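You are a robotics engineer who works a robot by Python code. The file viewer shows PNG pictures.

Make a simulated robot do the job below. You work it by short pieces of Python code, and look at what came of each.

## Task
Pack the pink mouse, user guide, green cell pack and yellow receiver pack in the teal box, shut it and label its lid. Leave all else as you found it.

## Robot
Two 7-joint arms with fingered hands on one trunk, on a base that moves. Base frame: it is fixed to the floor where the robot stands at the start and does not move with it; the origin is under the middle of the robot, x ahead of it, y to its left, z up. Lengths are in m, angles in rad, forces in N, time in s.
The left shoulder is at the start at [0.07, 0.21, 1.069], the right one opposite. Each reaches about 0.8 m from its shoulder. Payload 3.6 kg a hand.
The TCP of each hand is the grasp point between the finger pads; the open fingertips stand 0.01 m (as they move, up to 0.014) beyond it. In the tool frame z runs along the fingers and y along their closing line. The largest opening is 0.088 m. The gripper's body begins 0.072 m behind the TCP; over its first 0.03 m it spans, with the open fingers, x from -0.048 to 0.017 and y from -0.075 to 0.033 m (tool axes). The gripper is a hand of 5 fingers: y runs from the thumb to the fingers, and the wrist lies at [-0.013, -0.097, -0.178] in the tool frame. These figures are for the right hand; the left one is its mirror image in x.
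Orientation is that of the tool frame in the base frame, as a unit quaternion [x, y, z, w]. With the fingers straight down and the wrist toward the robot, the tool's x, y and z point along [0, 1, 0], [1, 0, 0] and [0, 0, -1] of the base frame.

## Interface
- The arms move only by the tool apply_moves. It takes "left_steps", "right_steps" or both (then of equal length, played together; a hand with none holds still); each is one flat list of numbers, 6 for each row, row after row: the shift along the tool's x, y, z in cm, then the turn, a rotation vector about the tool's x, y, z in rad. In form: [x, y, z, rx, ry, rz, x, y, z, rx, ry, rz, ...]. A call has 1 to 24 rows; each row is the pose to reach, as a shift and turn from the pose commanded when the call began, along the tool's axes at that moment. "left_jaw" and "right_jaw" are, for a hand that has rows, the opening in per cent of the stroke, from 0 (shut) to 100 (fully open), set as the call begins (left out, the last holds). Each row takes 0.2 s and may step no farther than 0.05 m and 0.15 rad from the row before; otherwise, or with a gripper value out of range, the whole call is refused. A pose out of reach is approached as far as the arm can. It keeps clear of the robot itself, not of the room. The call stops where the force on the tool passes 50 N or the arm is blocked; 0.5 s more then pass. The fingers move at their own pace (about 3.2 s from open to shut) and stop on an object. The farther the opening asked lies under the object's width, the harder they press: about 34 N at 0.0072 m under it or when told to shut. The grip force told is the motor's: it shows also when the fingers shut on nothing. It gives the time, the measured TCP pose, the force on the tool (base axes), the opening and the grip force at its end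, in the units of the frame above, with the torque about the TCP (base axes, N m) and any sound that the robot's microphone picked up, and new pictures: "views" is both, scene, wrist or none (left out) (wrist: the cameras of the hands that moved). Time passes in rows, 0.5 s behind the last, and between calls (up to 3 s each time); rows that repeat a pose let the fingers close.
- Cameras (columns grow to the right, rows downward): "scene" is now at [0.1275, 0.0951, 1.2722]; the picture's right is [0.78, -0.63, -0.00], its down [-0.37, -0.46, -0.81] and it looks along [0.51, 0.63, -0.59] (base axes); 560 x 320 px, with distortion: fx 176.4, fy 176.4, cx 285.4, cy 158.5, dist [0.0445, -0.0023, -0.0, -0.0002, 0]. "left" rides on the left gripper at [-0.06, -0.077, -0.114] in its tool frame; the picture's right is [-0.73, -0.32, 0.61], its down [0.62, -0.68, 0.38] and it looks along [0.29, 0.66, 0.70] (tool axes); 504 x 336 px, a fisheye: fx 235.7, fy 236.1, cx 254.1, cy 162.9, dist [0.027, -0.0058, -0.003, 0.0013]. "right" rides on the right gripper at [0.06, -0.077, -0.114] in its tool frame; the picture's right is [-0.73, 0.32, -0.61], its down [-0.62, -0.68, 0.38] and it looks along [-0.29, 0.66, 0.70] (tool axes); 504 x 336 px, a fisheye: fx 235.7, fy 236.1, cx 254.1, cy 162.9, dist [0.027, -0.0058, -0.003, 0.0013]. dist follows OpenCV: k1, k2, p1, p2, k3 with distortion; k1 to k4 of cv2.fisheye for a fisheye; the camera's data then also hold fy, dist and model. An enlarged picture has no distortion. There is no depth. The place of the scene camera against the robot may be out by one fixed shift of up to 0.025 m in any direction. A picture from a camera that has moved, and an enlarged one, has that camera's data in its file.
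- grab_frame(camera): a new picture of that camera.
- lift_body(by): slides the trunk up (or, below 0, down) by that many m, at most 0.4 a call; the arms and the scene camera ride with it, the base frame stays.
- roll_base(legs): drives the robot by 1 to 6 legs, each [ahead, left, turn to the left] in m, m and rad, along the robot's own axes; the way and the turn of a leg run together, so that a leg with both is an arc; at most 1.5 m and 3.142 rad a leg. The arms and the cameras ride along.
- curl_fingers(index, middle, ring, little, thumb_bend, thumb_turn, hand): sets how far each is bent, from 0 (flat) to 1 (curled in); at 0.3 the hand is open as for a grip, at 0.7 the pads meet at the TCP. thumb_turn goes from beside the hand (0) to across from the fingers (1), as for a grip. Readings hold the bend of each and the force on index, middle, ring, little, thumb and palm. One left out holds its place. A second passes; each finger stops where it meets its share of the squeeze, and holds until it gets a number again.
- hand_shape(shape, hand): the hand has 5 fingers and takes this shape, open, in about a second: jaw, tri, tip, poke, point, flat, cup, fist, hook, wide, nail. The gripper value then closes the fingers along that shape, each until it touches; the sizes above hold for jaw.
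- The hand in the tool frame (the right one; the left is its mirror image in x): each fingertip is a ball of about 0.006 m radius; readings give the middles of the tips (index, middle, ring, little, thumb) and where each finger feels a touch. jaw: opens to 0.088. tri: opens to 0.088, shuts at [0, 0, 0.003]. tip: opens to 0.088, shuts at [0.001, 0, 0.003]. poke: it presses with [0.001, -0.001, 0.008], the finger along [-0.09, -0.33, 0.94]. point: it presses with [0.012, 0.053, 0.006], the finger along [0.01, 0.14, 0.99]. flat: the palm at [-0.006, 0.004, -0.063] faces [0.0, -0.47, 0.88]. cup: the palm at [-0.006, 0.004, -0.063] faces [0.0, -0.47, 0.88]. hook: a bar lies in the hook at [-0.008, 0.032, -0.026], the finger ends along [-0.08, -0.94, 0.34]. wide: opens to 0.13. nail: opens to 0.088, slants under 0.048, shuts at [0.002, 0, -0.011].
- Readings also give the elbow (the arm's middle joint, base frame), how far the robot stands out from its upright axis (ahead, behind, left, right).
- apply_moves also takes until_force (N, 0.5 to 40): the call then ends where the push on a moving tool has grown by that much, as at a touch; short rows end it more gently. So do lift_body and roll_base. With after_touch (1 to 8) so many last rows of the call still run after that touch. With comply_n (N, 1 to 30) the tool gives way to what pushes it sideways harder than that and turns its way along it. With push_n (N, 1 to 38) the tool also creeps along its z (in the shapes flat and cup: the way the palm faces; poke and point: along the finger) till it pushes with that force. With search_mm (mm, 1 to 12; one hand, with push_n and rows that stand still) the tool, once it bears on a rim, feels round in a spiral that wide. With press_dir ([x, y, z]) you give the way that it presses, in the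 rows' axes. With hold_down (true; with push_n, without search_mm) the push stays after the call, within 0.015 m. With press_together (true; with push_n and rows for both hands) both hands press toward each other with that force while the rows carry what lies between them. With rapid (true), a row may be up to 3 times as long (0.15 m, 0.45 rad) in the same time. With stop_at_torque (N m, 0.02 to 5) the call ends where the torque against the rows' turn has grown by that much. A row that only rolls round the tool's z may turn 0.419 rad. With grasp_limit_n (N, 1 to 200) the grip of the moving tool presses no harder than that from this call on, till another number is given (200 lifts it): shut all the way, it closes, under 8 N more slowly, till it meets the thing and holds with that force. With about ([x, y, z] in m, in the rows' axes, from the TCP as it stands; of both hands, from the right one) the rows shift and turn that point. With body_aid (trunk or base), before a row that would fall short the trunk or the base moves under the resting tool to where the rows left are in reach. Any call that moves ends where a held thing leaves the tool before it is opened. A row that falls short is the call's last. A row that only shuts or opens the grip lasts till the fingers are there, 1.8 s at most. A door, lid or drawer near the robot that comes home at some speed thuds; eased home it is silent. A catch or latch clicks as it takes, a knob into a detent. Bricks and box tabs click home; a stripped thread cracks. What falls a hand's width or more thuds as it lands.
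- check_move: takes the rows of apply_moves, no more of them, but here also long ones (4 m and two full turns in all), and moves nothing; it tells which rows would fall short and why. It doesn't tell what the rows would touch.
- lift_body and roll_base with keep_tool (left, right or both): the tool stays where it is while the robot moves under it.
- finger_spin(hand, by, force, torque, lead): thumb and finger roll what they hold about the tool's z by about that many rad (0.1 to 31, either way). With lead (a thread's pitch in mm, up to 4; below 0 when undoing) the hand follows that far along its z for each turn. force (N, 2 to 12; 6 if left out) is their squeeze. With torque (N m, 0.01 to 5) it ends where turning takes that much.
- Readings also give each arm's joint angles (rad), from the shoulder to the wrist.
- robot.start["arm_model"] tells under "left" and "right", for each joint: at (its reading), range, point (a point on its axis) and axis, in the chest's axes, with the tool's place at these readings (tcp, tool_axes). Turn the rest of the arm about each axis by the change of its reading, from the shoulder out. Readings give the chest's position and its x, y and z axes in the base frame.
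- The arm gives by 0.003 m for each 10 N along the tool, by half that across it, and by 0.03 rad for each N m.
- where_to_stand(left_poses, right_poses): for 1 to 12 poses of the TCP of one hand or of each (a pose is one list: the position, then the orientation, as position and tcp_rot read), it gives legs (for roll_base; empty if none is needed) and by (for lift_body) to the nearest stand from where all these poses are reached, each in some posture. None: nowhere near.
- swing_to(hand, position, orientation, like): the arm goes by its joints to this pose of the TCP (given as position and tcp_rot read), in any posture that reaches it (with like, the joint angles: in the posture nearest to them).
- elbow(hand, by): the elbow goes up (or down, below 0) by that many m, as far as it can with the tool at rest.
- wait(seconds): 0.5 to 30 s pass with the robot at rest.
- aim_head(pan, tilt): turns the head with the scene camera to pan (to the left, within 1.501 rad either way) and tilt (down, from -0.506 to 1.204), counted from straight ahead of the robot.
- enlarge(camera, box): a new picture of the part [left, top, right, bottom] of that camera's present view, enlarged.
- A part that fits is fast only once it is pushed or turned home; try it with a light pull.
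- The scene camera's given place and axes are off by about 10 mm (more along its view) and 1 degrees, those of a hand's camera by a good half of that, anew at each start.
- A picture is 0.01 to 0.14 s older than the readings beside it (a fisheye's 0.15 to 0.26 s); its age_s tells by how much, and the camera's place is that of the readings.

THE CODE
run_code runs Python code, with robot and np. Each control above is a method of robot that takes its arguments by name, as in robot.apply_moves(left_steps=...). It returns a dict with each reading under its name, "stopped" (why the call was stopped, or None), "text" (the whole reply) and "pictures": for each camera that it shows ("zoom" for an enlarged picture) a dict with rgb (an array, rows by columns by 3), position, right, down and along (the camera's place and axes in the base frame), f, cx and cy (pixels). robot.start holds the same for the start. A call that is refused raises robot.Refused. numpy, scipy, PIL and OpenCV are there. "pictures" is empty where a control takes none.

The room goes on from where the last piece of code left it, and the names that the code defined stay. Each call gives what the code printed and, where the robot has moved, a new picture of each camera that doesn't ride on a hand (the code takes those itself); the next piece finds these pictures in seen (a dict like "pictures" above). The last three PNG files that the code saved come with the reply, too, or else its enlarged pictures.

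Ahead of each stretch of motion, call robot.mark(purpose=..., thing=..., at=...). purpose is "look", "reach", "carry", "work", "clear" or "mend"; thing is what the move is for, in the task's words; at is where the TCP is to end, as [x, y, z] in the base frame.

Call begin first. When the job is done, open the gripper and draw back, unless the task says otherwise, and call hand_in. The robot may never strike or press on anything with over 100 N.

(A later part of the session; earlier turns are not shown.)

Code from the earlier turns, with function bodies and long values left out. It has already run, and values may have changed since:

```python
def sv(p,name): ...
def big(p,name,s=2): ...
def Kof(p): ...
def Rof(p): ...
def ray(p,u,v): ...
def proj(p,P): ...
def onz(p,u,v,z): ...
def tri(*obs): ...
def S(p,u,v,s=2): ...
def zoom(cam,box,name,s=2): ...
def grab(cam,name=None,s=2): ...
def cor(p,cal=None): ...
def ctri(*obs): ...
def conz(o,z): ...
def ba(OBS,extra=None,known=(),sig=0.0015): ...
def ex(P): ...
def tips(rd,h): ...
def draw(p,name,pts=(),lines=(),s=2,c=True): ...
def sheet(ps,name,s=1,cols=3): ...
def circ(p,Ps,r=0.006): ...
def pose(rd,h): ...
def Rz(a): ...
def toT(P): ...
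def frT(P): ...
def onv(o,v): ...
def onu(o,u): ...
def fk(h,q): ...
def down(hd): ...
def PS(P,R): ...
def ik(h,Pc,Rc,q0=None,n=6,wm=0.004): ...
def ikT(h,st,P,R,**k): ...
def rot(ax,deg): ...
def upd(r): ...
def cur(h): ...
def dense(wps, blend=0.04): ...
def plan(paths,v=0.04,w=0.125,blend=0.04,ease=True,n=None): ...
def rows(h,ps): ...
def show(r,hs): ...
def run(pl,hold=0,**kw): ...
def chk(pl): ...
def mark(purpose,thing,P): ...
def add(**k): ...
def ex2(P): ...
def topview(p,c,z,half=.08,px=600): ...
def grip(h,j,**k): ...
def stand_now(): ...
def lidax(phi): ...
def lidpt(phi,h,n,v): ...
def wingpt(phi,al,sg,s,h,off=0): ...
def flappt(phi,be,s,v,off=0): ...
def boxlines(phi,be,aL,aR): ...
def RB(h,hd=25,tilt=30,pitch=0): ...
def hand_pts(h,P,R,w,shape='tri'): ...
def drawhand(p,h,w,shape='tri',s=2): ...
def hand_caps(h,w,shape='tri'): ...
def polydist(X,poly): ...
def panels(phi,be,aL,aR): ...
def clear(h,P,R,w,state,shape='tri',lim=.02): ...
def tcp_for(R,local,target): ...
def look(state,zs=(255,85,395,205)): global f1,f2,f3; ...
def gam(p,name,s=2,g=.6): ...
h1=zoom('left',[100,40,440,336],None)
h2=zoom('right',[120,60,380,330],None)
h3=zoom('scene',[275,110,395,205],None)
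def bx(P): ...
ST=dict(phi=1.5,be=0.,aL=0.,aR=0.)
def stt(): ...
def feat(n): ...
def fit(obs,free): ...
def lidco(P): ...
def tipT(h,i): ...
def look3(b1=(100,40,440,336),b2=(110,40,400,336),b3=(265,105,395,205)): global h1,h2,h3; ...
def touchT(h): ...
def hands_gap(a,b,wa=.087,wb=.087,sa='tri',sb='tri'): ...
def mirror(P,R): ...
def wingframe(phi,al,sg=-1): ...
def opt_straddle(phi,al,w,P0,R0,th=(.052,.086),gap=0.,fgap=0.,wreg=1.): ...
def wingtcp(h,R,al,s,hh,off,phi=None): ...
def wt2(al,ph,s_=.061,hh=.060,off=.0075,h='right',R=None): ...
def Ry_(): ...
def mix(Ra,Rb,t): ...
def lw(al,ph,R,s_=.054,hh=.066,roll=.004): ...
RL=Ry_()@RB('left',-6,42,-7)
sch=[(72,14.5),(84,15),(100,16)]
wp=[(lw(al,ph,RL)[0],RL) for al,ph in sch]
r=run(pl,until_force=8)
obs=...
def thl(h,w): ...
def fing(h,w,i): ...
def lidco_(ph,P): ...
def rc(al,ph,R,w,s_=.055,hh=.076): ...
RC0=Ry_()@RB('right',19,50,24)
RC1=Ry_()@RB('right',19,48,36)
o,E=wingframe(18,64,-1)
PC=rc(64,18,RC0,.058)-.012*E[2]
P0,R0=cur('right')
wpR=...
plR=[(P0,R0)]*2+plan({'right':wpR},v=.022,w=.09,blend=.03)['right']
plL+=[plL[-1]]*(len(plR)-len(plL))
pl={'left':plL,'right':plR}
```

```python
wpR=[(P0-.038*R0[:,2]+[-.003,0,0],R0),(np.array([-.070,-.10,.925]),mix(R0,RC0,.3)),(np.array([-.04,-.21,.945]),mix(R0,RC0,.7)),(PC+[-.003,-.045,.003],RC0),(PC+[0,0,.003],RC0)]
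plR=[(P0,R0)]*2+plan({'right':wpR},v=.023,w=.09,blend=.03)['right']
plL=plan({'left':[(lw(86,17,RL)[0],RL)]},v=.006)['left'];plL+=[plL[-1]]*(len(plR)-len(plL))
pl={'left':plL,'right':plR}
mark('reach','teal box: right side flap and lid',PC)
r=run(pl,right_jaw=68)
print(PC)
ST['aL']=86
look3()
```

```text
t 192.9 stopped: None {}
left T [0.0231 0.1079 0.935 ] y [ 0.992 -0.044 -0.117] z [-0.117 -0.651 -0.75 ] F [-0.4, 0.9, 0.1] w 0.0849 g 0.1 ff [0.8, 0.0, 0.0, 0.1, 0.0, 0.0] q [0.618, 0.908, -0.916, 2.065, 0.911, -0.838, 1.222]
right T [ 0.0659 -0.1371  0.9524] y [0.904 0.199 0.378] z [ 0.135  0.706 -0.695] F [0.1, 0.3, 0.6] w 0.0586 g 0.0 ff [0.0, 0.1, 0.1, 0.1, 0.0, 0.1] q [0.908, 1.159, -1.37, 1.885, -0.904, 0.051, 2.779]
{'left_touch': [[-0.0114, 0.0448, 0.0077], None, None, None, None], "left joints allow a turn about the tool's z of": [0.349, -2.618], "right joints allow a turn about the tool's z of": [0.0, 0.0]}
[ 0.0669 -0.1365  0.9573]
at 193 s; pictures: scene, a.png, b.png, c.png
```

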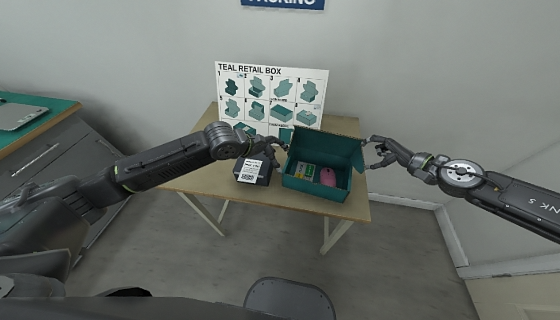

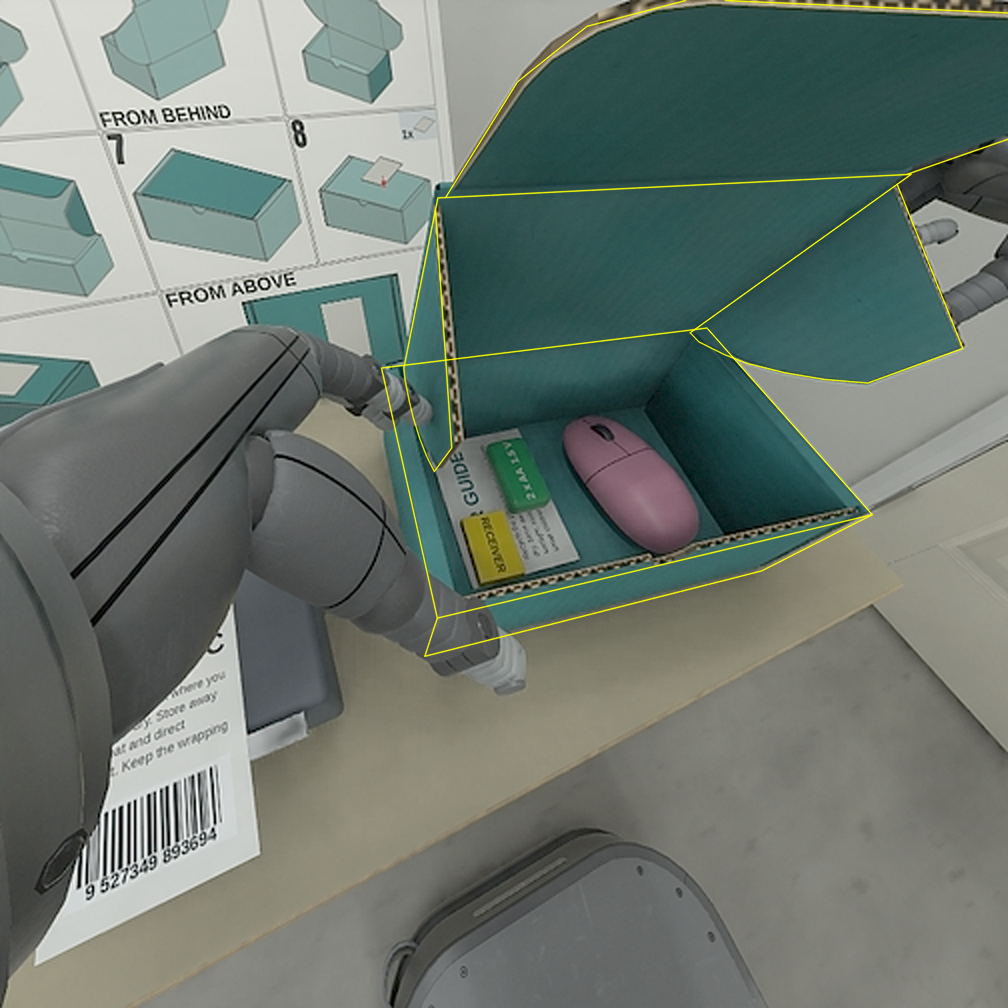

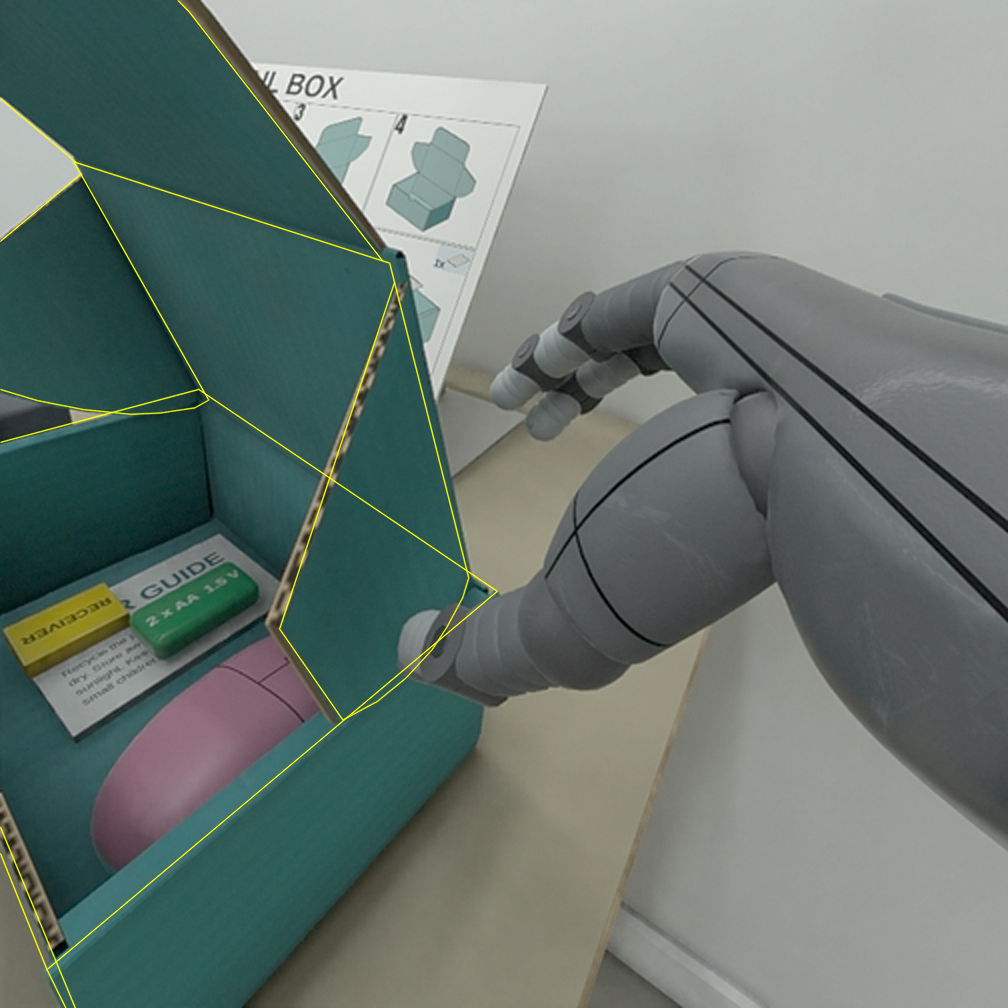

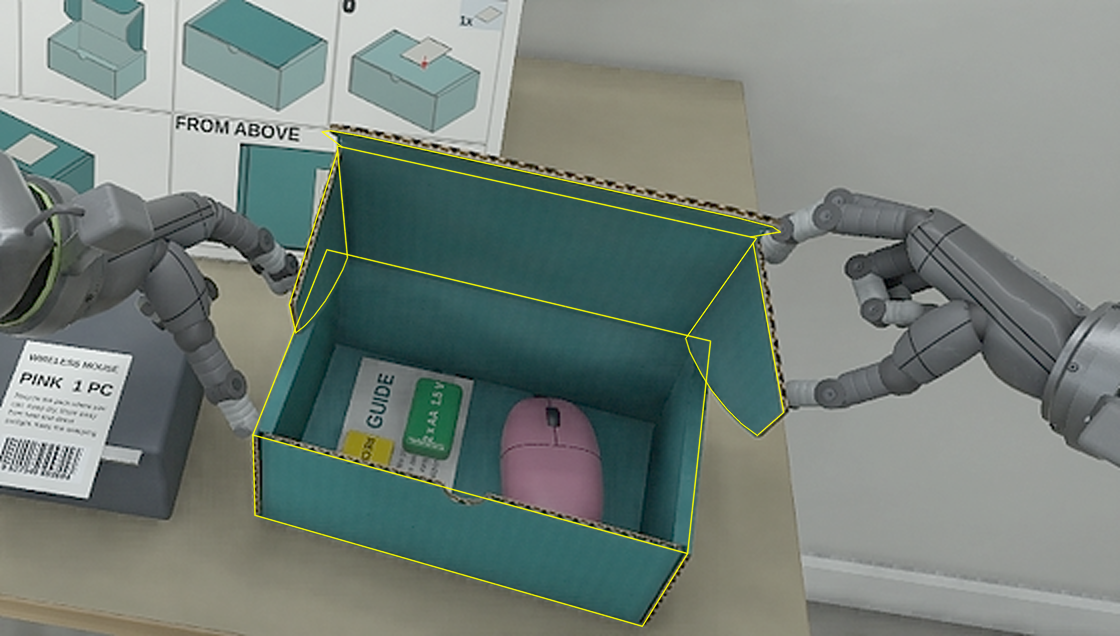

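```python
wR=.0595
def both(sch):
    L=[];Rr=[]
    for aL_,aR_,ph in sch:
        R=mix(RC0,RC1,np.clip((ph-18)/29,0,1))
        Rr.append((rc(aR_,ph,R,wR),R));L.append((lw(aL_,min(ph,35),RL,hh=.066+max(0,min(ph,35)-18)/17*.004)[0],RL))
    return {'left':L,'right':Rr}
sch=[(86,58,18),(86,65,18),(86,72,18),(87,79,18),(89,86,18),(91,92,18.5),(92,94,21),(92,94,25),(92,94,30),(92,94,35),(92,94,40),(92,93,44),(92,93,46)]
pl=both(sch);rr=chk(pl)
q=r['right_joint angles']
for (a,b,ph),(P,R),(Pl,Rl) in zip(sch,pl['right'],pl['left']):
    q,e,el=ikT('right',stand_now(),P,R,n=1,q0=q)
    print(ph,P.round(3),[lidco_(ph,P+R@fing('right',wR,i)).round(4) for i in (0,1)],clear('right',P,R,wR,(ph,24,a,b),lim=.008),'||',clear('left',Pl,Rl,.088,(ph,24,a,b),lim=.010),q.round(2))
```

```text
13 rows: every row is in reach
left fingertips at the last pose, as now bent (base frame): [[0.676, 0.241, 0.914], [0.678, 0.254, 0.904], [0.617, 0.282, 0.939], [0.613, 0.292, 0.936], [0.584, 0.224, 0.922]]
right fingertips at the last pose, as now bent (base frame): [[0.746, 0.08, 0.939], [0.756, 0.072, 0.932], [0.732, 0.011, 0.937], [0.737, 0.002, 0.936], [0.699, 0.044, 0.896]]
18 [ 0.067 -0.13   0.957] [array([ 0.0876, -0.0217, -0.1026]), array([ 0.0772, -0.0257, -0.1112])] wR:th2=-3,th1=6 || wL:ind2=-2,ind1=7,mid2=8 [ 1.04  1.15 -1.53  1.89  0.77  0.02  1.15]
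18 [ 0.064 -0.124  0.956] [array([ 0.0876, -0.0178, -0.0971]), array([ 0.0772, -0.0218, -0.1056])] wR:th2=-3,th1=7 || wL:ind2=-2,ind1=7,mid2=8 [ 0.96  1.14 -1.44  1.91  1.06 -0.01  0.83]
18 [ 0.062 -0.118  0.955] [array([ 0.0876, -0.0146, -0.0911]), array([ 0.0772, -0.0187, -0.0996])] lid:ind2=7 | wR:th2=-3,th1=8,ind2=8 || wL:ind2=-2,ind1=7,mid2=8 [ 0.57  1.06 -0.95  1.92  1.37 -0.21  0.38]
18 [ 0.06  -0.111  0.954] [array([ 0.0876, -0.0122, -0.0848]), array([ 0.0772, -0.0163, -0.0933])] lid:ind2=5 | wR:th2=-3 || wL:ind2=-2,ind1=7,mid2=8 [ 0.47  1.   -0.82  1.93  1.3  -0.28  0.39]
18 [ 0.06  -0.104  0.954] [array([ 0.0876, -0.0106, -0.0783]), array([ 0.0772, -0.0146, -0.0868])] lid:ind2=3,mid2=7 | wR:th2=-3 || wL:ind2=-2,ind1=7,mid2=8 [ 0.52  1.01 -0.88  1.93  1.21 -0.26  0.5 ]
18.5 [ 0.059 -0.099  0.953] [array([ 0.0872, -0.0099, -0.0725]), array([ 0.0769, -0.0139, -0.081 ])] lid:ind2=2,mid2=6 | wR:th2=-3 || wL:ind2=-2,ind1=7,mid2=8 [ 0.51  0.99 -0.88  1.94  1.15 -0.26  0.55]
21 [ 0.057 -0.096  0.95 ] [array([ 0.0856, -0.0101, -0.0706]), array([ 0.0751, -0.0138, -0.0791])] lid:ind2=2,mid2=6 | wR:th2=-3 || wL:ind2=-2,ind1=7,mid2=8 [ 0.49  0.99 -0.88  1.95  1.08 -0.25  0.59]
25 [ 0.053 -0.096  0.945] [array([ 0.0829, -0.0104, -0.0706]), array([ 0.0723, -0.0137, -0.0792])] lid:ind2=3,mid2=6 | wR:th2=-3 || wL:ind2=-2,ind1=7,mid2=8 [ 0.46  0.99 -0.87  1.95  1.   -0.22  0.63]
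30 [ 0.049 -0.095  0.939] [array([ 0.0795, -0.0107, -0.0706]), array([ 0.0688, -0.0134, -0.0792])] lid:ind2=3,mid2=6 | wR:th2=-3 || wL:ind2=-2,ind1=7,mid2=8 [ 0.42  0.98 -0.85  1.96  0.9  -0.2   0.66]
35 [ 0.045 -0.095  0.932] [array([ 0.076 , -0.0107, -0.0706]), array([ 0.0653, -0.013 , -0.0793])] lid:ind2=3,mid2=5 | wR:th2=-3 || wL:ind2=-2,ind1=7,mid2=8 [ 0.37  0.96 -0.82  1.96  0.82 -0.17  0.68]
40 [ 0.042 -0.094  0.926] [array([ 0.0726, -0.0106, -0.0705]), array([ 0.0619, -0.0124, -0.0793])] lid:ind2=3,mid2=5 | wR:th2=-3,th1=8 || wL:ind2=-2,ind1=6,mid2=8 [ 0.32  0.95 -0.8   1.96  0.74 -0.15  0.69]
44 [ 0.04  -0.095  0.92 ] [array([ 0.0699, -0.0105, -0.0714]), array([ 0.0591, -0.0118, -0.0803])] lid:ind2=3,mid2=4 | wR:th2=-3,th1=8 | rim:th2=7 || wL:ind2=-2,ind1=6,mid2=8 [ 0.29  0.94 -0.78  1.96  0.69 -0.12  0.69]
46 [ 0.04  -0.095  0.917] [array([ 0.0686, -0.0103, -0.0714]), array([ 0.0578, -0.0114, -0.0803])] lid:ind2=3,mid2=4 | wR:th2=-3,th1=8 | rim:th2=4 || wL:ind2=-3,ind1=6,mid2=8 [ 0.27  0.93 -0.77  1.95  0.66 -0.11  0.69]
at 193 s; pictures: scene
```

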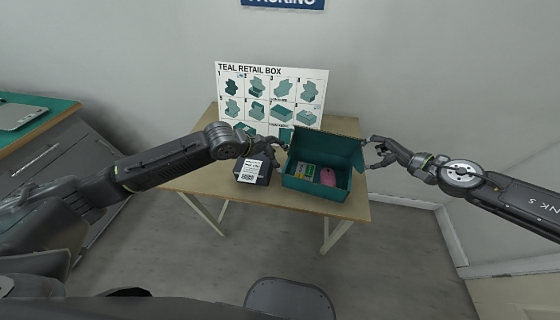

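```python
pl=both(sch[:7])
mark('work','teal box: side flaps',pl['right'][-1][0])
r=run(pl,until_force=6)
ST.update(aL=92,aR=94,phi=20)
print(pl['right'][-1][0],pl['left'][-1][0])
look3()
```

```text
t 195.4 stopped: None {}
left T [0.0154 0.1024 0.9321] y [ 0.993 -0.033 -0.117] z [-0.109 -0.659 -0.744] F [-0.3, 1.4, -1.0] w 0.0849 g 0.0 ff [1.1, 0.1, 0.1, 0.0, 0.0, 0.0] q [0.59, 0.902, -0.913, 2.087, 0.864, -0.838, 1.264]
right T [ 0.0597 -0.0939  0.9508] y [0.895 0.195 0.402] z [ 0.155  0.709 -0.688] F [0.4, -0.6, -0.5] w 0.0579 g 0.0 ff [0.0, 0.1, 0.0, 0.1, 0.7, 0.1] q [1.065, 1.091, -1.592, 1.944, -0.639, -0.124, 2.529]
{'left_touch': [[-0.0106, 0.043, 0.0101], None, None, None, None], 'right_touch': [None, None, None, None, [0.0029, -0.0338, 0.0058]], "left joints allow a turn about the tool's z of": [0.349, -2.793], "right joints allow a turn about the tool's z of": [3.491, 0.0]}
[ 0.0571 -0.0962  0.9499] [0.0162 0.1027 0.9318]
at 195 s; pictures: scene, a.png, b.png, c.png
```

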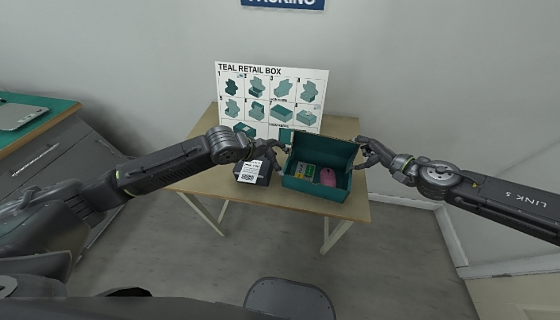

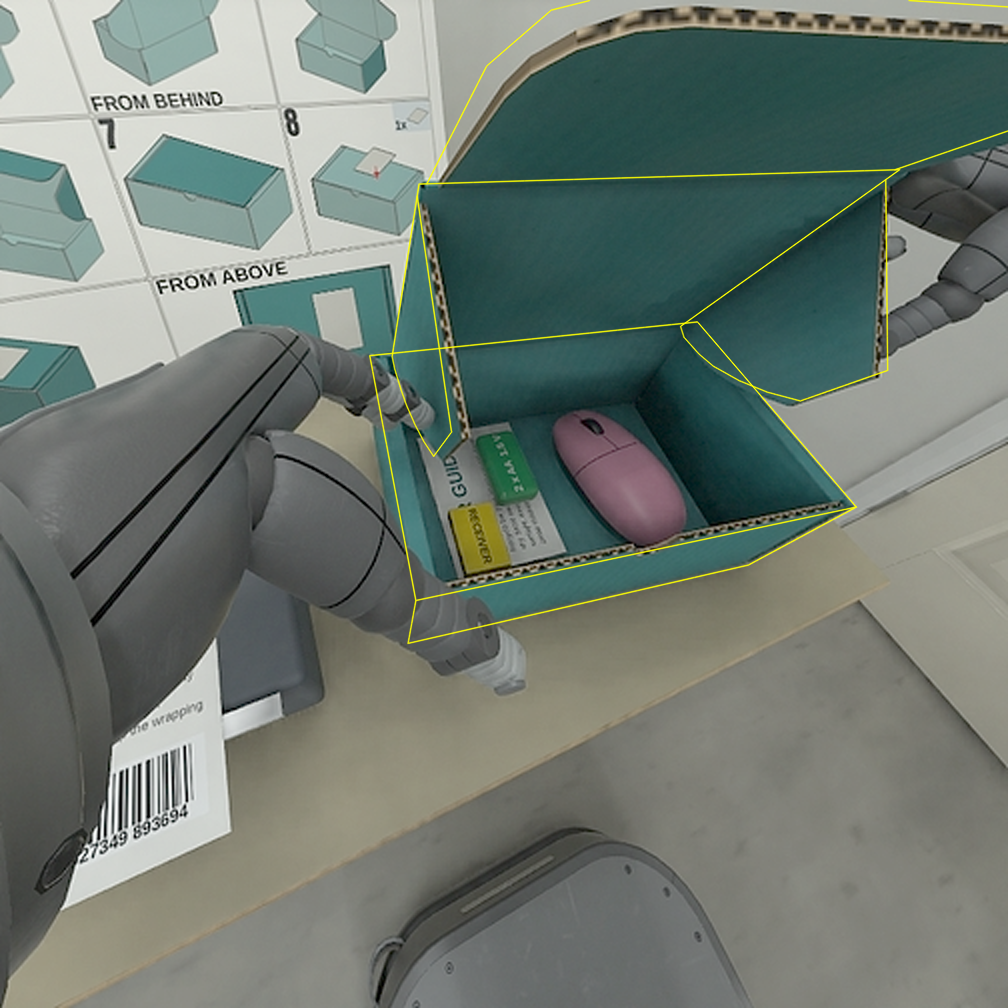

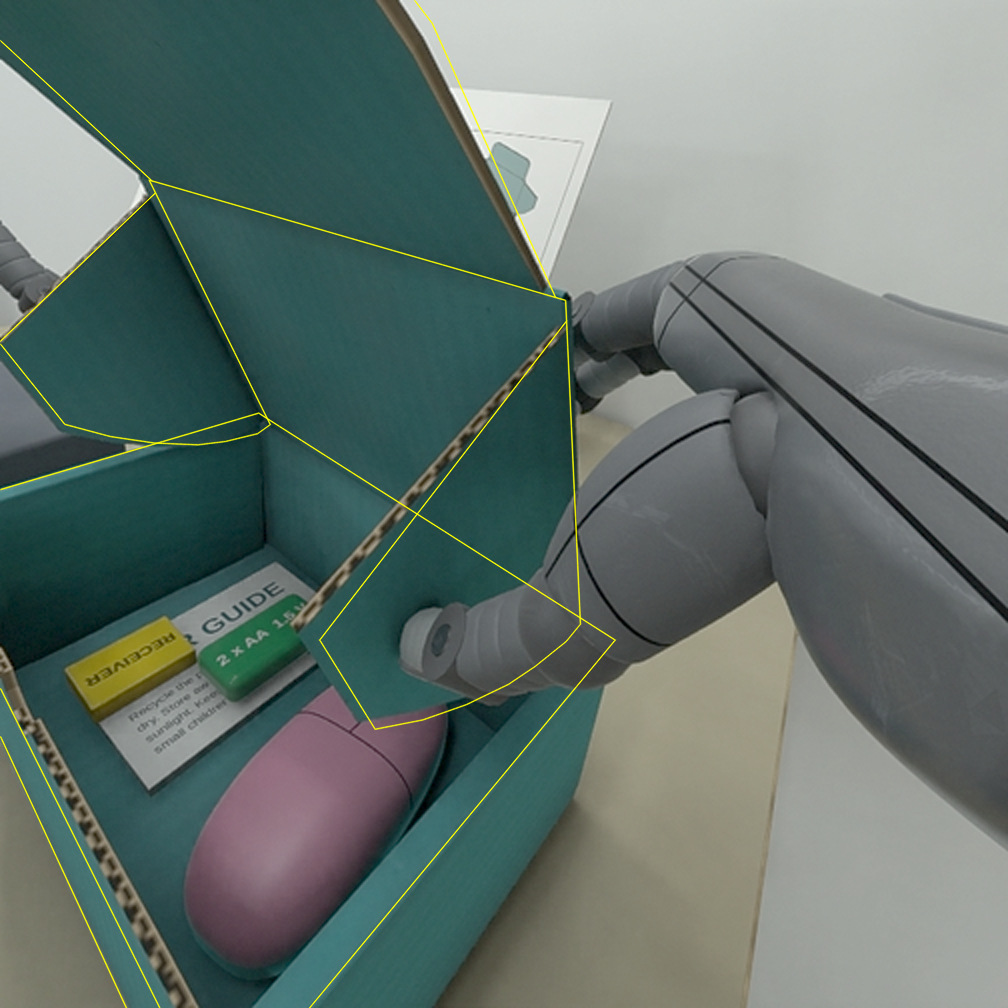

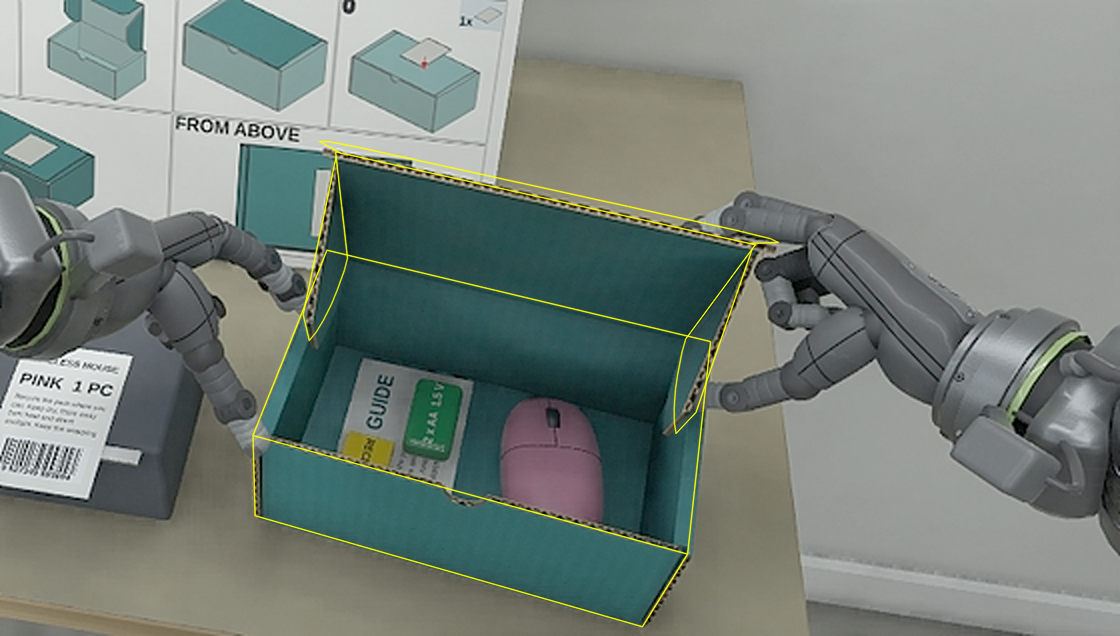

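```python
pl=both([(91,92,25),(90.5,91.5,30),(90,91,35),(90,91,40),(90,90.5,44),(90,90,46)])
chk(pl)
mark('work','teal box: lid',pl['right'][-1][0])
r=run(pl,until_force=7)
ST.update(aL=93,aR=93,phi=44)
print(pl['right'][-1][0],pl['left'][-1][0],touchT('right'))
look3()
```

```text
6 rows: every row is in reach
left fingertips at the last pose, as now bent (base frame): [[0.673, 0.242, 0.913], [0.679, 0.256, 0.904], [0.617, 0.284, 0.939], [0.614, 0.295, 0.936], [0.585, 0.226, 0.922]]
right fingertips at the last pose, as now bent (base frame): [[0.745, 0.075, 0.938], [0.755, 0.067, 0.931], [0.73, 0.005, 0.936], [0.736, -0.003, 0.935], [0.698, 0.038, 0.896]]
t 197.8 stopped: None {}
left T [0.0075 0.1062 0.9165] y [ 0.992 -0.037 -0.121] z [-0.116 -0.652 -0.749] F [0.4, 1.3, -1.3] w 0.0848 g 0.0 ff [1.8, 0.1, 0.0, 0.1, 0.0, 0.0] q [0.555, 0.915, -0.923, 2.087, 0.841, -0.81, 1.253]
right T [ 0.0396 -0.1002  0.9184] y [0.807 0.209 0.552] z [ 0.295  0.668 -0.684] F [0.6, -0.4, 4.2] w 0.0403 g 0.6 ff [1.9, 1.8, 0.0, 0.0, 0.6, 0.0] q [0.613, 1.073, -1.218, 1.957, -1.112, -0.173, 2.628]
{'left_touch': [[-0.011, 0.0444, 0.0088], None, None, None, None], 'right_touch': [[0.0086, 0.0228, 0.0056], [-0.0074, 0.0211, 0.0042], None, None, [0.003, -0.0239, 0.0063]], "left joints allow a turn about the tool's z of": [0.349, -2.793], "right joints allow a turn about the tool's z of": [2.269, 0.0]}
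[ 0.0393 -0.0975  0.9173] [0.0058 0.1059 0.9166] {0: array([ 0.0552, -0.0855,  0.9313]), 1: array([ 0.0616, -0.0982,  0.9236]), 4: array([ 0.0206, -0.0988,  0.9023])}
at 198 s; pictures: scene, a.png, b.png, c.png
```

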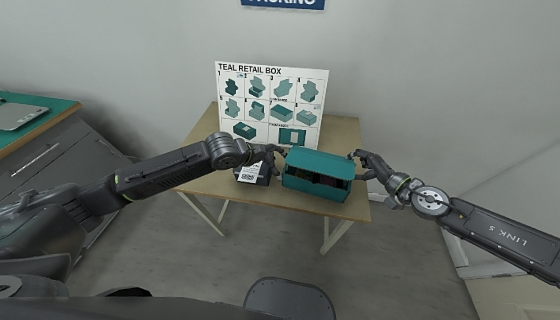

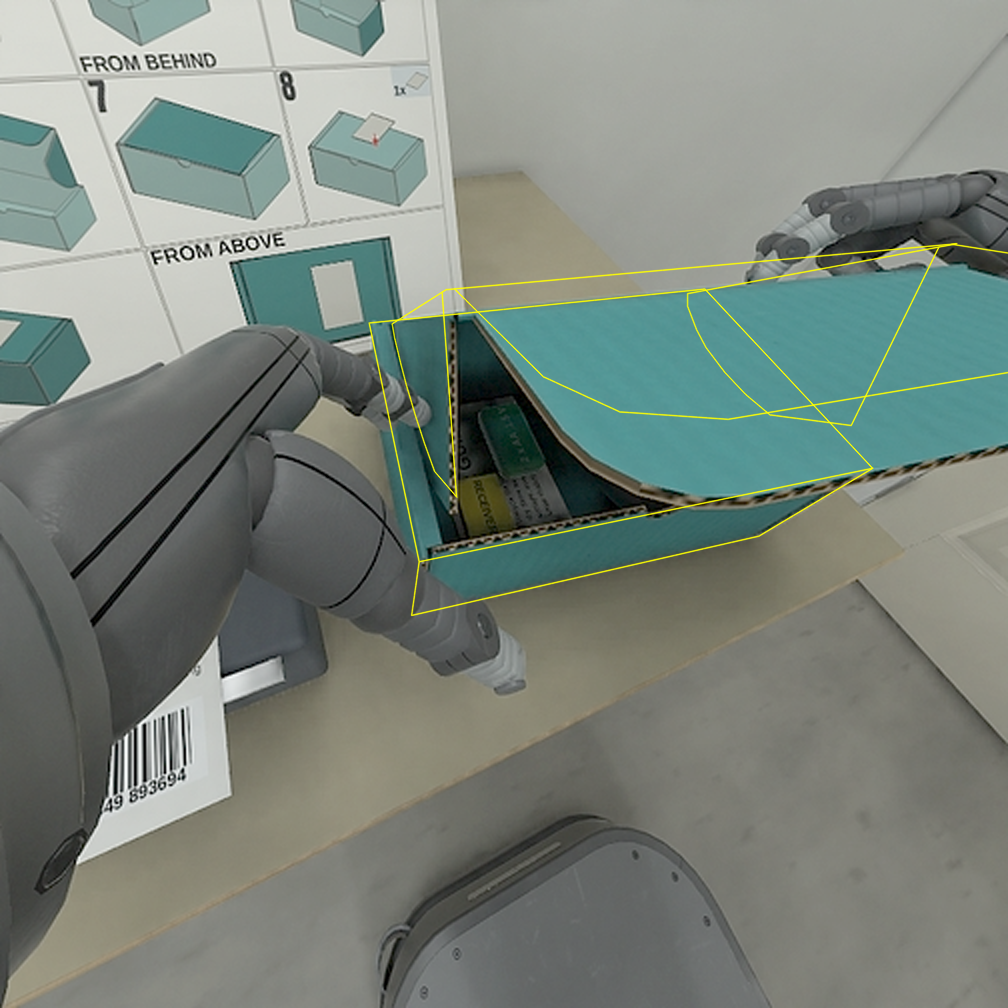

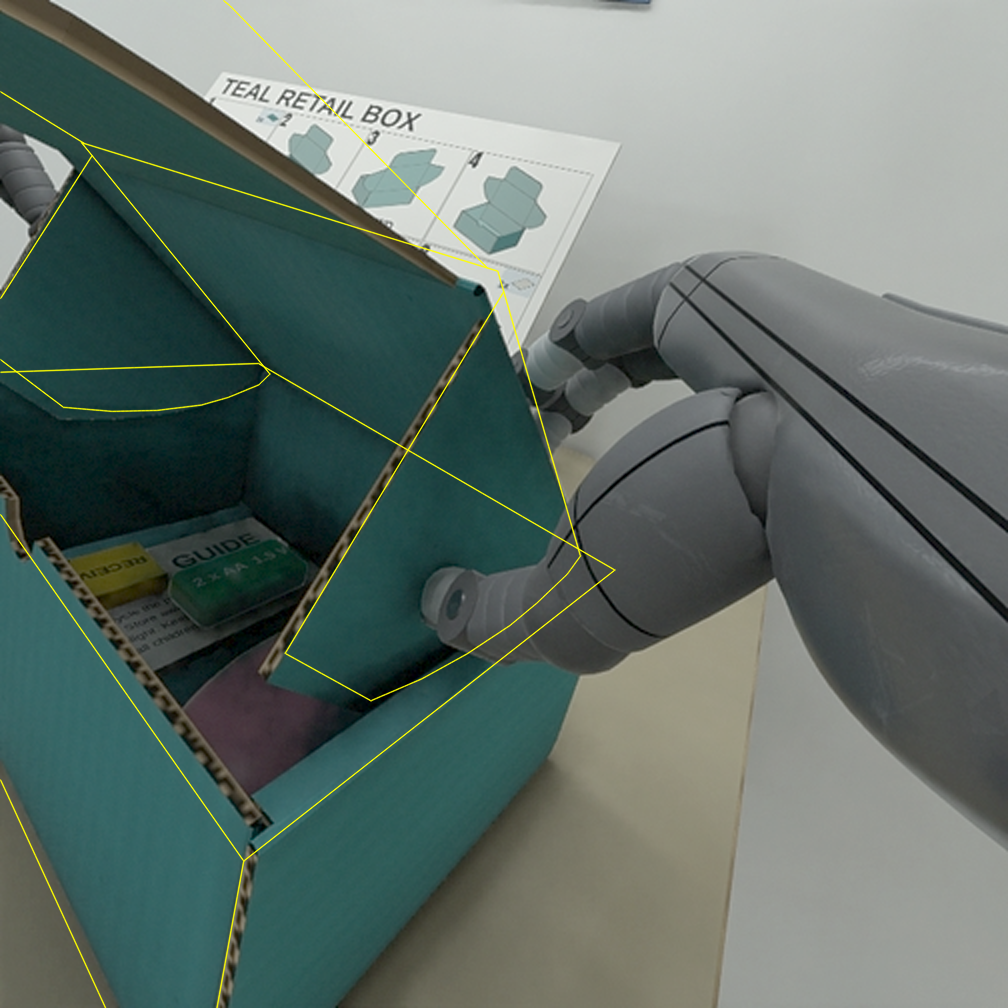

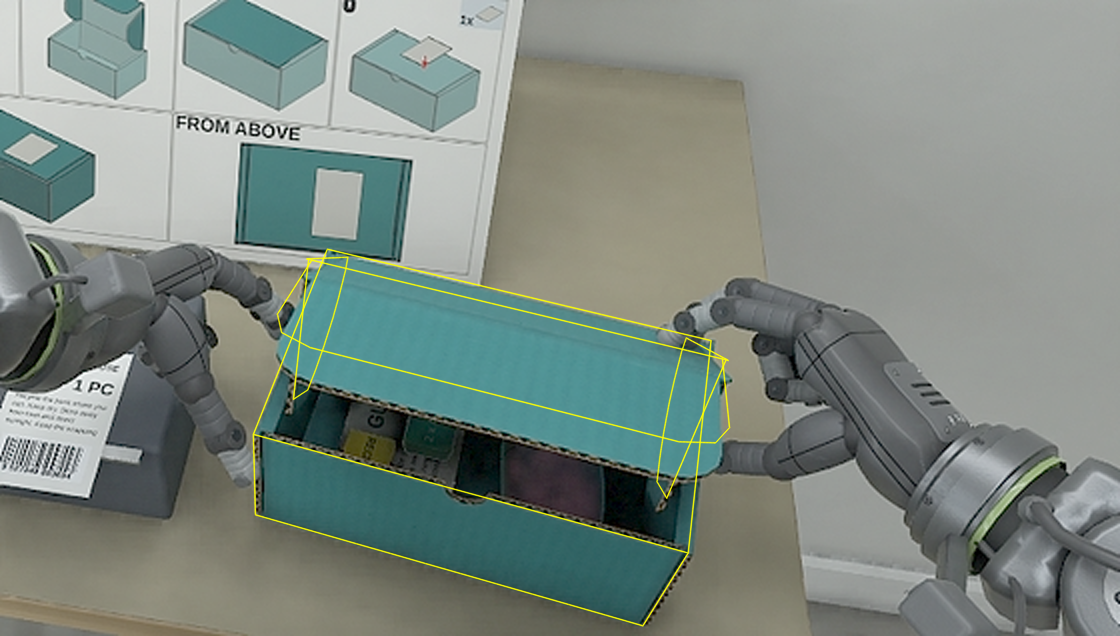

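```python
obs=[('FRB',S(h3,642,625)),('FLB',S(h3,259,516)),('FRT',S(h3,688,551)),('FLT',S(h3,257,435)),('WLa',S(h3,288,414)),('WRa',S(h3,660,510)),('front',S(h2,45,542)),('front',S(h2,262,826)),('WLa',S(h1,453,513)),('CL',S(h1,455,315)),('CR',S(h2,480,289)),('WRa',S(h2,265,676)),('tip',S(h3,400,410)),('tip',S(h3,650,473)),('tip',S(h1,750,499)),('tip',S(h1,1000,452))]
fit(obs,['u','v','yaw','phi','aR','aL','be'])
print(r['text'])
for k,t in touchT('right').items(): print(k,lidco(t))
zb=zoom('scene',(280,115,325,155),None);draw(zb,'a.png')
hr=zoom('right',(110,40,400,336),None);draw(hr,'b.png',lines=boxlines(*stt()))
```

```text
{'u': -0.0126, 'v': -0.0068, 'yaw': -8.0174, 'pitch': 0.0, 'phi': 47.435, 'be': 27.1968, 'aL': 90.9932, 'aR': 95.2342} [('FRB', 1.5), ('FLB', 1.4), ('FRT', 1.2), ('FLT', 1.2), ('WLa', 2.6), ('WRa', 2.5), ('front', 2.9), ('front', 2.7), ('WLa', 1.3), ('CL', 1.1), ('CR', 2.0), ('WRa', 1.6), ('tip', 0.4), ('tip', 0.0), ('tip', 0.9), ('tip', 0.3)]
time: 197.8
left_position: [0.6339, 0.2399, 0.9165]
left_tcp_rot: [0.552, 0.755, -0.258, 0.243]
left_contact_force: [0.4, 1.3, -1.3]
left_ft_torque: [-0.01, 0.03, 0.05]
left_grip_width: 0.0848
left_gripper_force: 0.0
left_shape: tri
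left_bend: [0.37, 0.3, 0.95, 0.96, 0.33, 0.97]
left_finger forces: [1.8, 0.1, 0.0, 0.1, 0.0, 0.0]
left_fingertips: [[-0.0063, 0.0413, 0.0044], [0.0068, 0.05, 0.003], [0.0212, -0.0061, -0.0471], [0.0313, -0.0061, -0.0528], [-0.0001, -0.0497, 0.001]]
left_touch: [[-0.011, 0.0444, 0.0088], -, -, -, -]
left_joint angles: [0.555, 0.915, -0.923, 2.087, 0.841, -0.81, 1.253]
left_elbow: [0.2737, 0.4998, 1.0533]
right_position: [0.7256, 0.0522, 0.9184]
right_tcp_rot: [0.369, 0.84, 0.38, -0.117]
right_contact_force: [0.6, -0.4, 4.2]
right_ft_torque: [0.04, -0.07, 0.01]
right_grip_width: 0.0403
right_gripper_force: 0.6
right_shape: tri
right_bend: [0.51, 0.53, 0.97, 0.98, 0.52, 1.0]
right_finger forces: [1.9, 1.8, 0.0, 0.0, 0.6, 0.0]
right_fingertips: [[0.0077, 0.0267, 0.0025], [-0.0074, 0.0254, 0.0023], [-0.021, -0.0053, -0.0498], [-0.0309, -0.0065, -0.0548], [-0.001, -0.0265, 0.0018]]
right_touch: [[0.0086, 0.0228, 0.0056], [-0.0074, 0.0211, 0.0042], -, -, [0.003, -0.0239, 0.0063]]
right_joint angles: [0.613, 1.073, -1.218, 1.957, -1.112, -0.173, 2.628]
right_elbow: [0.5291, -0.3704, 1.0816]
left joints allow a turn about the tool's z of: [0.349, -2.793]
right joints allow a turn about the tool's z of: [2.269, 0.0]
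trunk travel left (down, up): [-0.754, 0.186]
robot x, y, heading: [0.2192, 0.0206, 0.3]
stands out: [0.536, 0.267, 0.514, 0.539]
chest position: [0.2227, 0.0228, 1.2174]
chest axes: [[0.9552, 0.2961, -0.002], [-0.2961, 0.9552, -0.0003], [0.0018, 0.0008, 1.0]]
head pan, tilt: [0.15, 0.901]
0 [ 0.0711 -0.0002 -0.0776]
1 [ 0.06   -0.0001 -0.0893]
4 [ 0.0755  0.0431 -0.0956]
at 198 s; pictures: a.png, b.png
```

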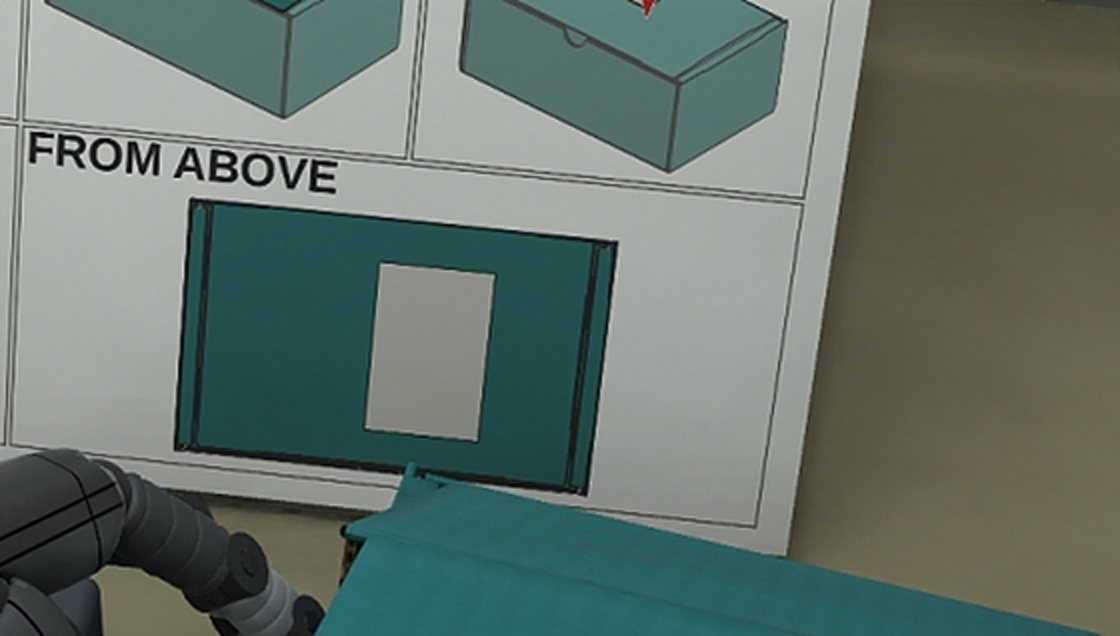

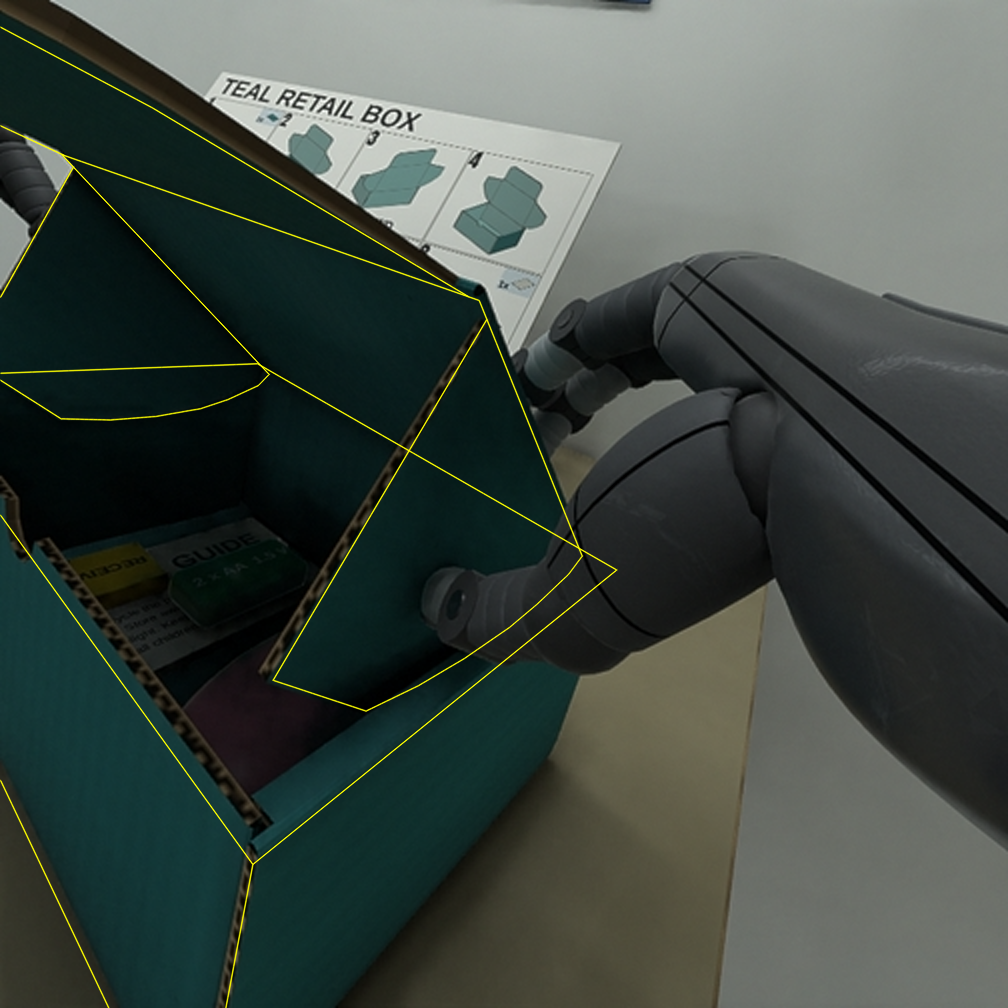

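```python
import cv2
Hm=cv2.getPerspectiveTransform(np.float32([(191,199),(618,242),(585,494),(175,449)]),np.float32([(.132,.1093),(.132,-.1093),(-.003,-.1093),(-.003,.1093)]))
LB=cv2.perspectiveTransform(np.float32([[(380,263),(496,275),(478,441),(364,429)]]),Hm)[0];print(LB,LB.mean(0))
RF=Ry_()@RB('left',0,40,20)
def lf(ph,be,s_=None,off=.0062,v=0.):
    s=.066-.005*np.radians(be-27) if s_ is None else s_
    return tcp_for(RF,thl('left',.088),flappt(ph,be,s,v,off))
P0,R0=cur('left');Pr,Rr=cur('right')
PF=lf(47.5,27,off=.018)
wpL=[(P0+[0,.035,.012],mix(R0,RF,.1)),(np.array([.005,.125,1.03]),mix(R0,RF,.6)),(PF+[0,.05,.014],mix(R0,RF,.9)),(PF,RF)]
plL=plan({'left':wpL},v=.022,w=.08,blend=.03)['left']
for P,R in plL: print(P.round(3),clear('left',P,R,.088,(47.5,27,87,90),lim=.02))
q=r['left_joint angles']
for ph,be in [(47.5,27),(47.5,45),(47.5,65),(47.5,90),(48,112),(54,112),(58,112)]:
    Q=lf(ph,be);q,e,el=ikT('left',stand_now(),Q,RF,n=1,q0=q)
    print(ph,be,Q.round(3),clear('left',Q,RF,.088,(ph,be,87,90),lim=.015),hands_gap((Q,RF),(Pr,Rr),.088,.04),q.round(2),round(e,4))
ft=np.array([0,.026,.0025]);Rr2=Rz(np.radians(10))@Rr;Pr2=tcp_for(Rr2,ft,Pr+Rr@ft)
print(clear('right',Pr2,Rr2,.04,(47.5,27,87,87)),clear('right',Pr2,Rr2,.04,(47.5,112,87,87)))
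plR=plan({'right':[(Pr2,Rr2)]},w=.04)['right'];plR+=[plR[-1]]*(len(plL)-len(plR))
chk({'left':plL,'right':plR})
```

```text
[[ 0.1088  0.0096]
 [ 0.1087 -0.0501]
 [ 0.0196 -0.0504]
 [ 0.0194  0.0098]] [ 0.0641 -0.0203]
[0.008 0.118 0.921] wL:ind2=10,ind1=19,mid2=19
[0.007 0.135 0.932] 
[0.007 0.137 0.953] 
[0.006 0.134 0.974] 
[0.006 0.131 0.994] 
[0.006 0.125 1.014] 
[0.006 0.111 1.029] 
[0.008 0.091 1.034] 
[0.01  0.07  1.035] 
[0.011 0.049 1.035] flap:th2=20
[0.012 0.028 1.031] flap:th2=17
[0.012 0.008 1.026] flap:th2=11,th1=20
[0.012 0.    1.024] flap:th2=9,th1=18
47.5 27 [0.008 0.001 1.012] flap:th2=-3,th1=6 (99, 'ind2', 'ind0') [ 0.69  0.7  -1.05  2.25  0.27 -0.86  1.45] 0.0001
47.5 45 [0.006 0.001 0.992] flap:th2=-3,th1=8 (89, 'ind2', 'ind1') [ 0.57  0.67 -0.99  2.23  0.24 -0.83  1.37] 0.0001
47.5 65 [0.01 0.   0.97] lid:lit0=2,lit1=3,ring1=4 | flap:th2=-3,lit0=2,lit1=3 (77, 'ind2', 'ind1') [ 0.48  0.63 -0.94  2.17  0.23 -0.78  1.29] 0.0
47.5 90 [ 0.025 -0.002  0.948] lid:ring1=-8,lit0=-8,lit1=-8 | flap:ring2=-7,lit2=-7,lit1=-4 | wL:palm=13,lit0=14 (67, 'ind2', 'ind1') [ 0.44  0.59 -0.91  2.08  0.25 -0.71  1.21] 0.0
48 112 [ 0.043 -0.004  0.935] lid:palm=-10,ring1=-9,lit1=-8 | flap:palm=-10,th2=-3,th1=4 | wL:palm=3,lit0=15 (66, 'ind2', 'ind1') [ 0.45  0.55 -0.9   1.98  0.28 -0.66  1.16] 0.0
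54 112 [ 0.041 -0.004  0.922] lid:palm=-12,lit1=-9,ring1=-8 | flap:palm=-12,th2=-3,th1=3 | wL:palm=1,lit0=14 | rim:th2=12 (63, 'ind2', 'ind2') [ 0.41  0.54 -0.89  1.96  0.27 -0.63  1.13] 0.0
58 112 [ 0.04  -0.004  0.913] lid:palm=-13,lit0=-9,lit1=-8 | flap:palm=-13,th2=-3,th0=1 | wL:palm=0,lit0=14 | rim:th2=3,th1=13 (63, 'ind2', 'ind2') [ 0.39  0.53 -0.88  1.95  0.26 -0.61  1.12] 0.0
lid:ind2=-4,mid2=-2,ind1=9 | wR:th2=0,mid2=3,ind2=9 | rim:th2=11 lid:ind2=-4,mid2=-2,ind1=9 | wR:th2=0,mid2=3,ind2=9 | rim:th2=11
13 rows: every row is in reach
left fingertips at the last pose, as now bent (base frame): [[0.707, 0.138, 1.039], [0.716, 0.152, 1.035], [0.647, 0.184, 1.043], [0.647, 0.195, 1.041], [0.622, 0.132, 1.006]]
right fingertips at the last pose, as now bent (base frame): [[0.738, 0.07, 0.933], [0.747, 0.063, 0.926], [0.742, 0.003, 0.938], [0.749, -0.005, 0.936], [0.71, 0.036, 0.9]]
at 198 s; pictures: scene
```

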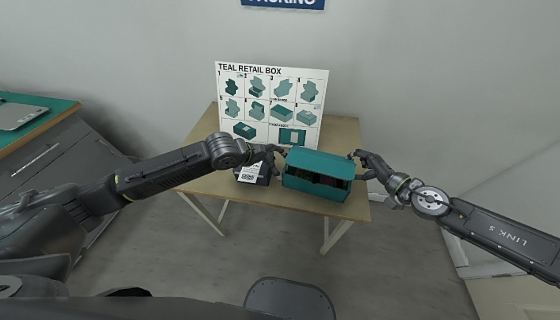

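```python
for hd,tilt,pt in [(0,25,50),(10,25,55),(0,30,60),(0,15,55)]:
    RF=Ry_()@RB('left',hd,tilt,pt);q=r['left_joint angles'];print(hd,tilt,pt,RF[:,2].round(2))
    for ph,be in [(47.5,27),(47.5,65),(48,112),(58,112)]:
        Q=lf(ph,be);q,e,el=ikT('left',stand_now(),Q,RF,n=1,q0=q)
        print(' ',ph,be,Q.round(3),clear('left',Q,RF,.088,(ph,be,87,90),lim=.02),hands_gap((Q,RF),(Pr,Rr),.088,.04),q.round(2),round(e,4))
```

```text
0 25 50 [ 0.63 -0.52 -0.58]
  47.5 27 [-0.007  0.002  1.033] flap:th2=-3,th1=2 (132, 'ind2', 'ind0') [ 0.12  0.4  -0.76  2.35 -0.4  -0.74  0.96] 0.0001
  47.5 65 [-0.006  0.002  0.991] flap:th2=-3,th1=9 (105, 'ind2', 'ind0') [ 0.08  0.44 -0.8   2.25 -0.58 -0.62  1.14] 0.0001
  48 112 [ 0.028 -0.002  0.956] lid:ring1=-4,lit1=-1,lit0=1 | flap:ring1=-4,th2=-3,lit1=-1 (77, 'ind2', 'ind1') [ 0.13  0.41 -0.81  2.06 -0.67 -0.51  1.28] 0.0
  58 112 [ 0.024 -0.002  0.934] lid:ring1=-9,lit1=-8,lit2=-1 | flap:ring1=-8,lit1=-8,ring2=-7 | rim:th2=3,th1=11 (70, 'ind2', 'ind1') [ 0.08  0.39 -0.79  2.01 -0.78 -0.45  1.36] 0.0
10 25 55 [ 0.64 -0.51 -0.58]
  47.5 27 [-0.012 -0.006  1.035] flap:th2=-3,th1=2 (127, 'ind2', 'ind0') [ 0.18  0.47 -0.81  2.34 -0.35 -0.66  0.86] 0.0001
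  47.5 65 [-0.011 -0.006  0.993] flap:th2=-3,th1=9 (99, 'ind2', 'ind0') [ 0.14  0.5  -0.84  2.24 -0.53 -0.54  1.02] 0.0001
  48 112 [ 0.023 -0.011  0.958] lid:ring1=2,lit1=5,ring2=6 | flap:th2=-3,ring1=2,lit1=5 (67, 'ind2', 'ind1') [ 0.18  0.45 -0.84  2.05 -0.64 -0.42  1.15] 0.0
  58 112 [ 0.019 -0.01   0.936] lid:ring1=-8,lit1=-4,ring2=-3 | flap:ring1=-8,ring2=-4,lit1=-4 | rim:th2=3,th1=11 (58, 'ind2', 'ind1') [ 0.12  0.43 -0.82  2.   -0.75 -0.35  1.22] 0.0
0 30 60 [ 0.67 -0.6  -0.43]
  47.5 27 [-0.014  0.004  1.038] flap:th2=-3,th1=-1 (133, 'th2', 'ind2') [ 0.06  0.47 -0.76  2.3  -0.7  -0.46  1.25] 0.0001
  47.5 65 [-0.013  0.003  0.996] flap:th2=-3,th1=7 (117, 'ind2', 'ind0') [-0.05  0.4  -0.69  2.18 -0.9  -0.29  1.38] 0.0
  48 112 [ 0.021 -0.001  0.961] lid:ring1=3,lit0=5,lit1=5 | flap:th2=-3,ring1=3,lit0=5 (86, 'ind2', 'ind1') [-0.08  0.24 -0.56  1.99 -0.81 -0.08  1.22] 0.0
  58 112 [ 0.017 -0.001  0.939] lid:ring1=-6,lit1=-5,lit0=0 | flap:ring1=-6,lit1=-5,th2=-3 | rim:th2=3,th1=9 (78, 'ind2', 'ind1') [-0.1   0.24 -0.57  1.93  1.22  0.07 -0.82] 0.0
0 15 55 [ 0.75 -0.37 -0.55]
  47.5 27 [-0.011  0.003  1.036] flap:th2=-3,th1=1 (133, 'th2', 'ind2') [ 0.04  0.29 -0.8   2.34 -0.69 -0.78  0.91] 0.0001
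  47.5 65 [-0.009  0.002  0.994] flap:th2=-3,th1=9 (110, 'ind2', 'ind0') [ 0.01  0.34 -0.83  2.24 -0.87 -0.69  1.13] 0.0001
  48 112 [ 0.024 -0.002  0.958] lid:ring1=6,ring0=8,lit0=11 | flap:th2=-3,ring1=6,ring0=8 (81, 'ind2', 'ind1') [ 0.09  0.34 -0.85  2.05 -0.97 -0.63  1.32] 0.0
  58 112 [ 0.02  -0.002  0.937] lid:ring1=-3,lit1=2,ring2=4 | flap:ring1=-3,th2=-3,lit1=2 | rim:th2=3,th1=11 (72, 'ind2', 'ind1') [ 0.06  0.34 -0.86  2.   -1.09 -0.6   1.44] 0.0
at 198 s; pictures: none, as the robot has not moved
```

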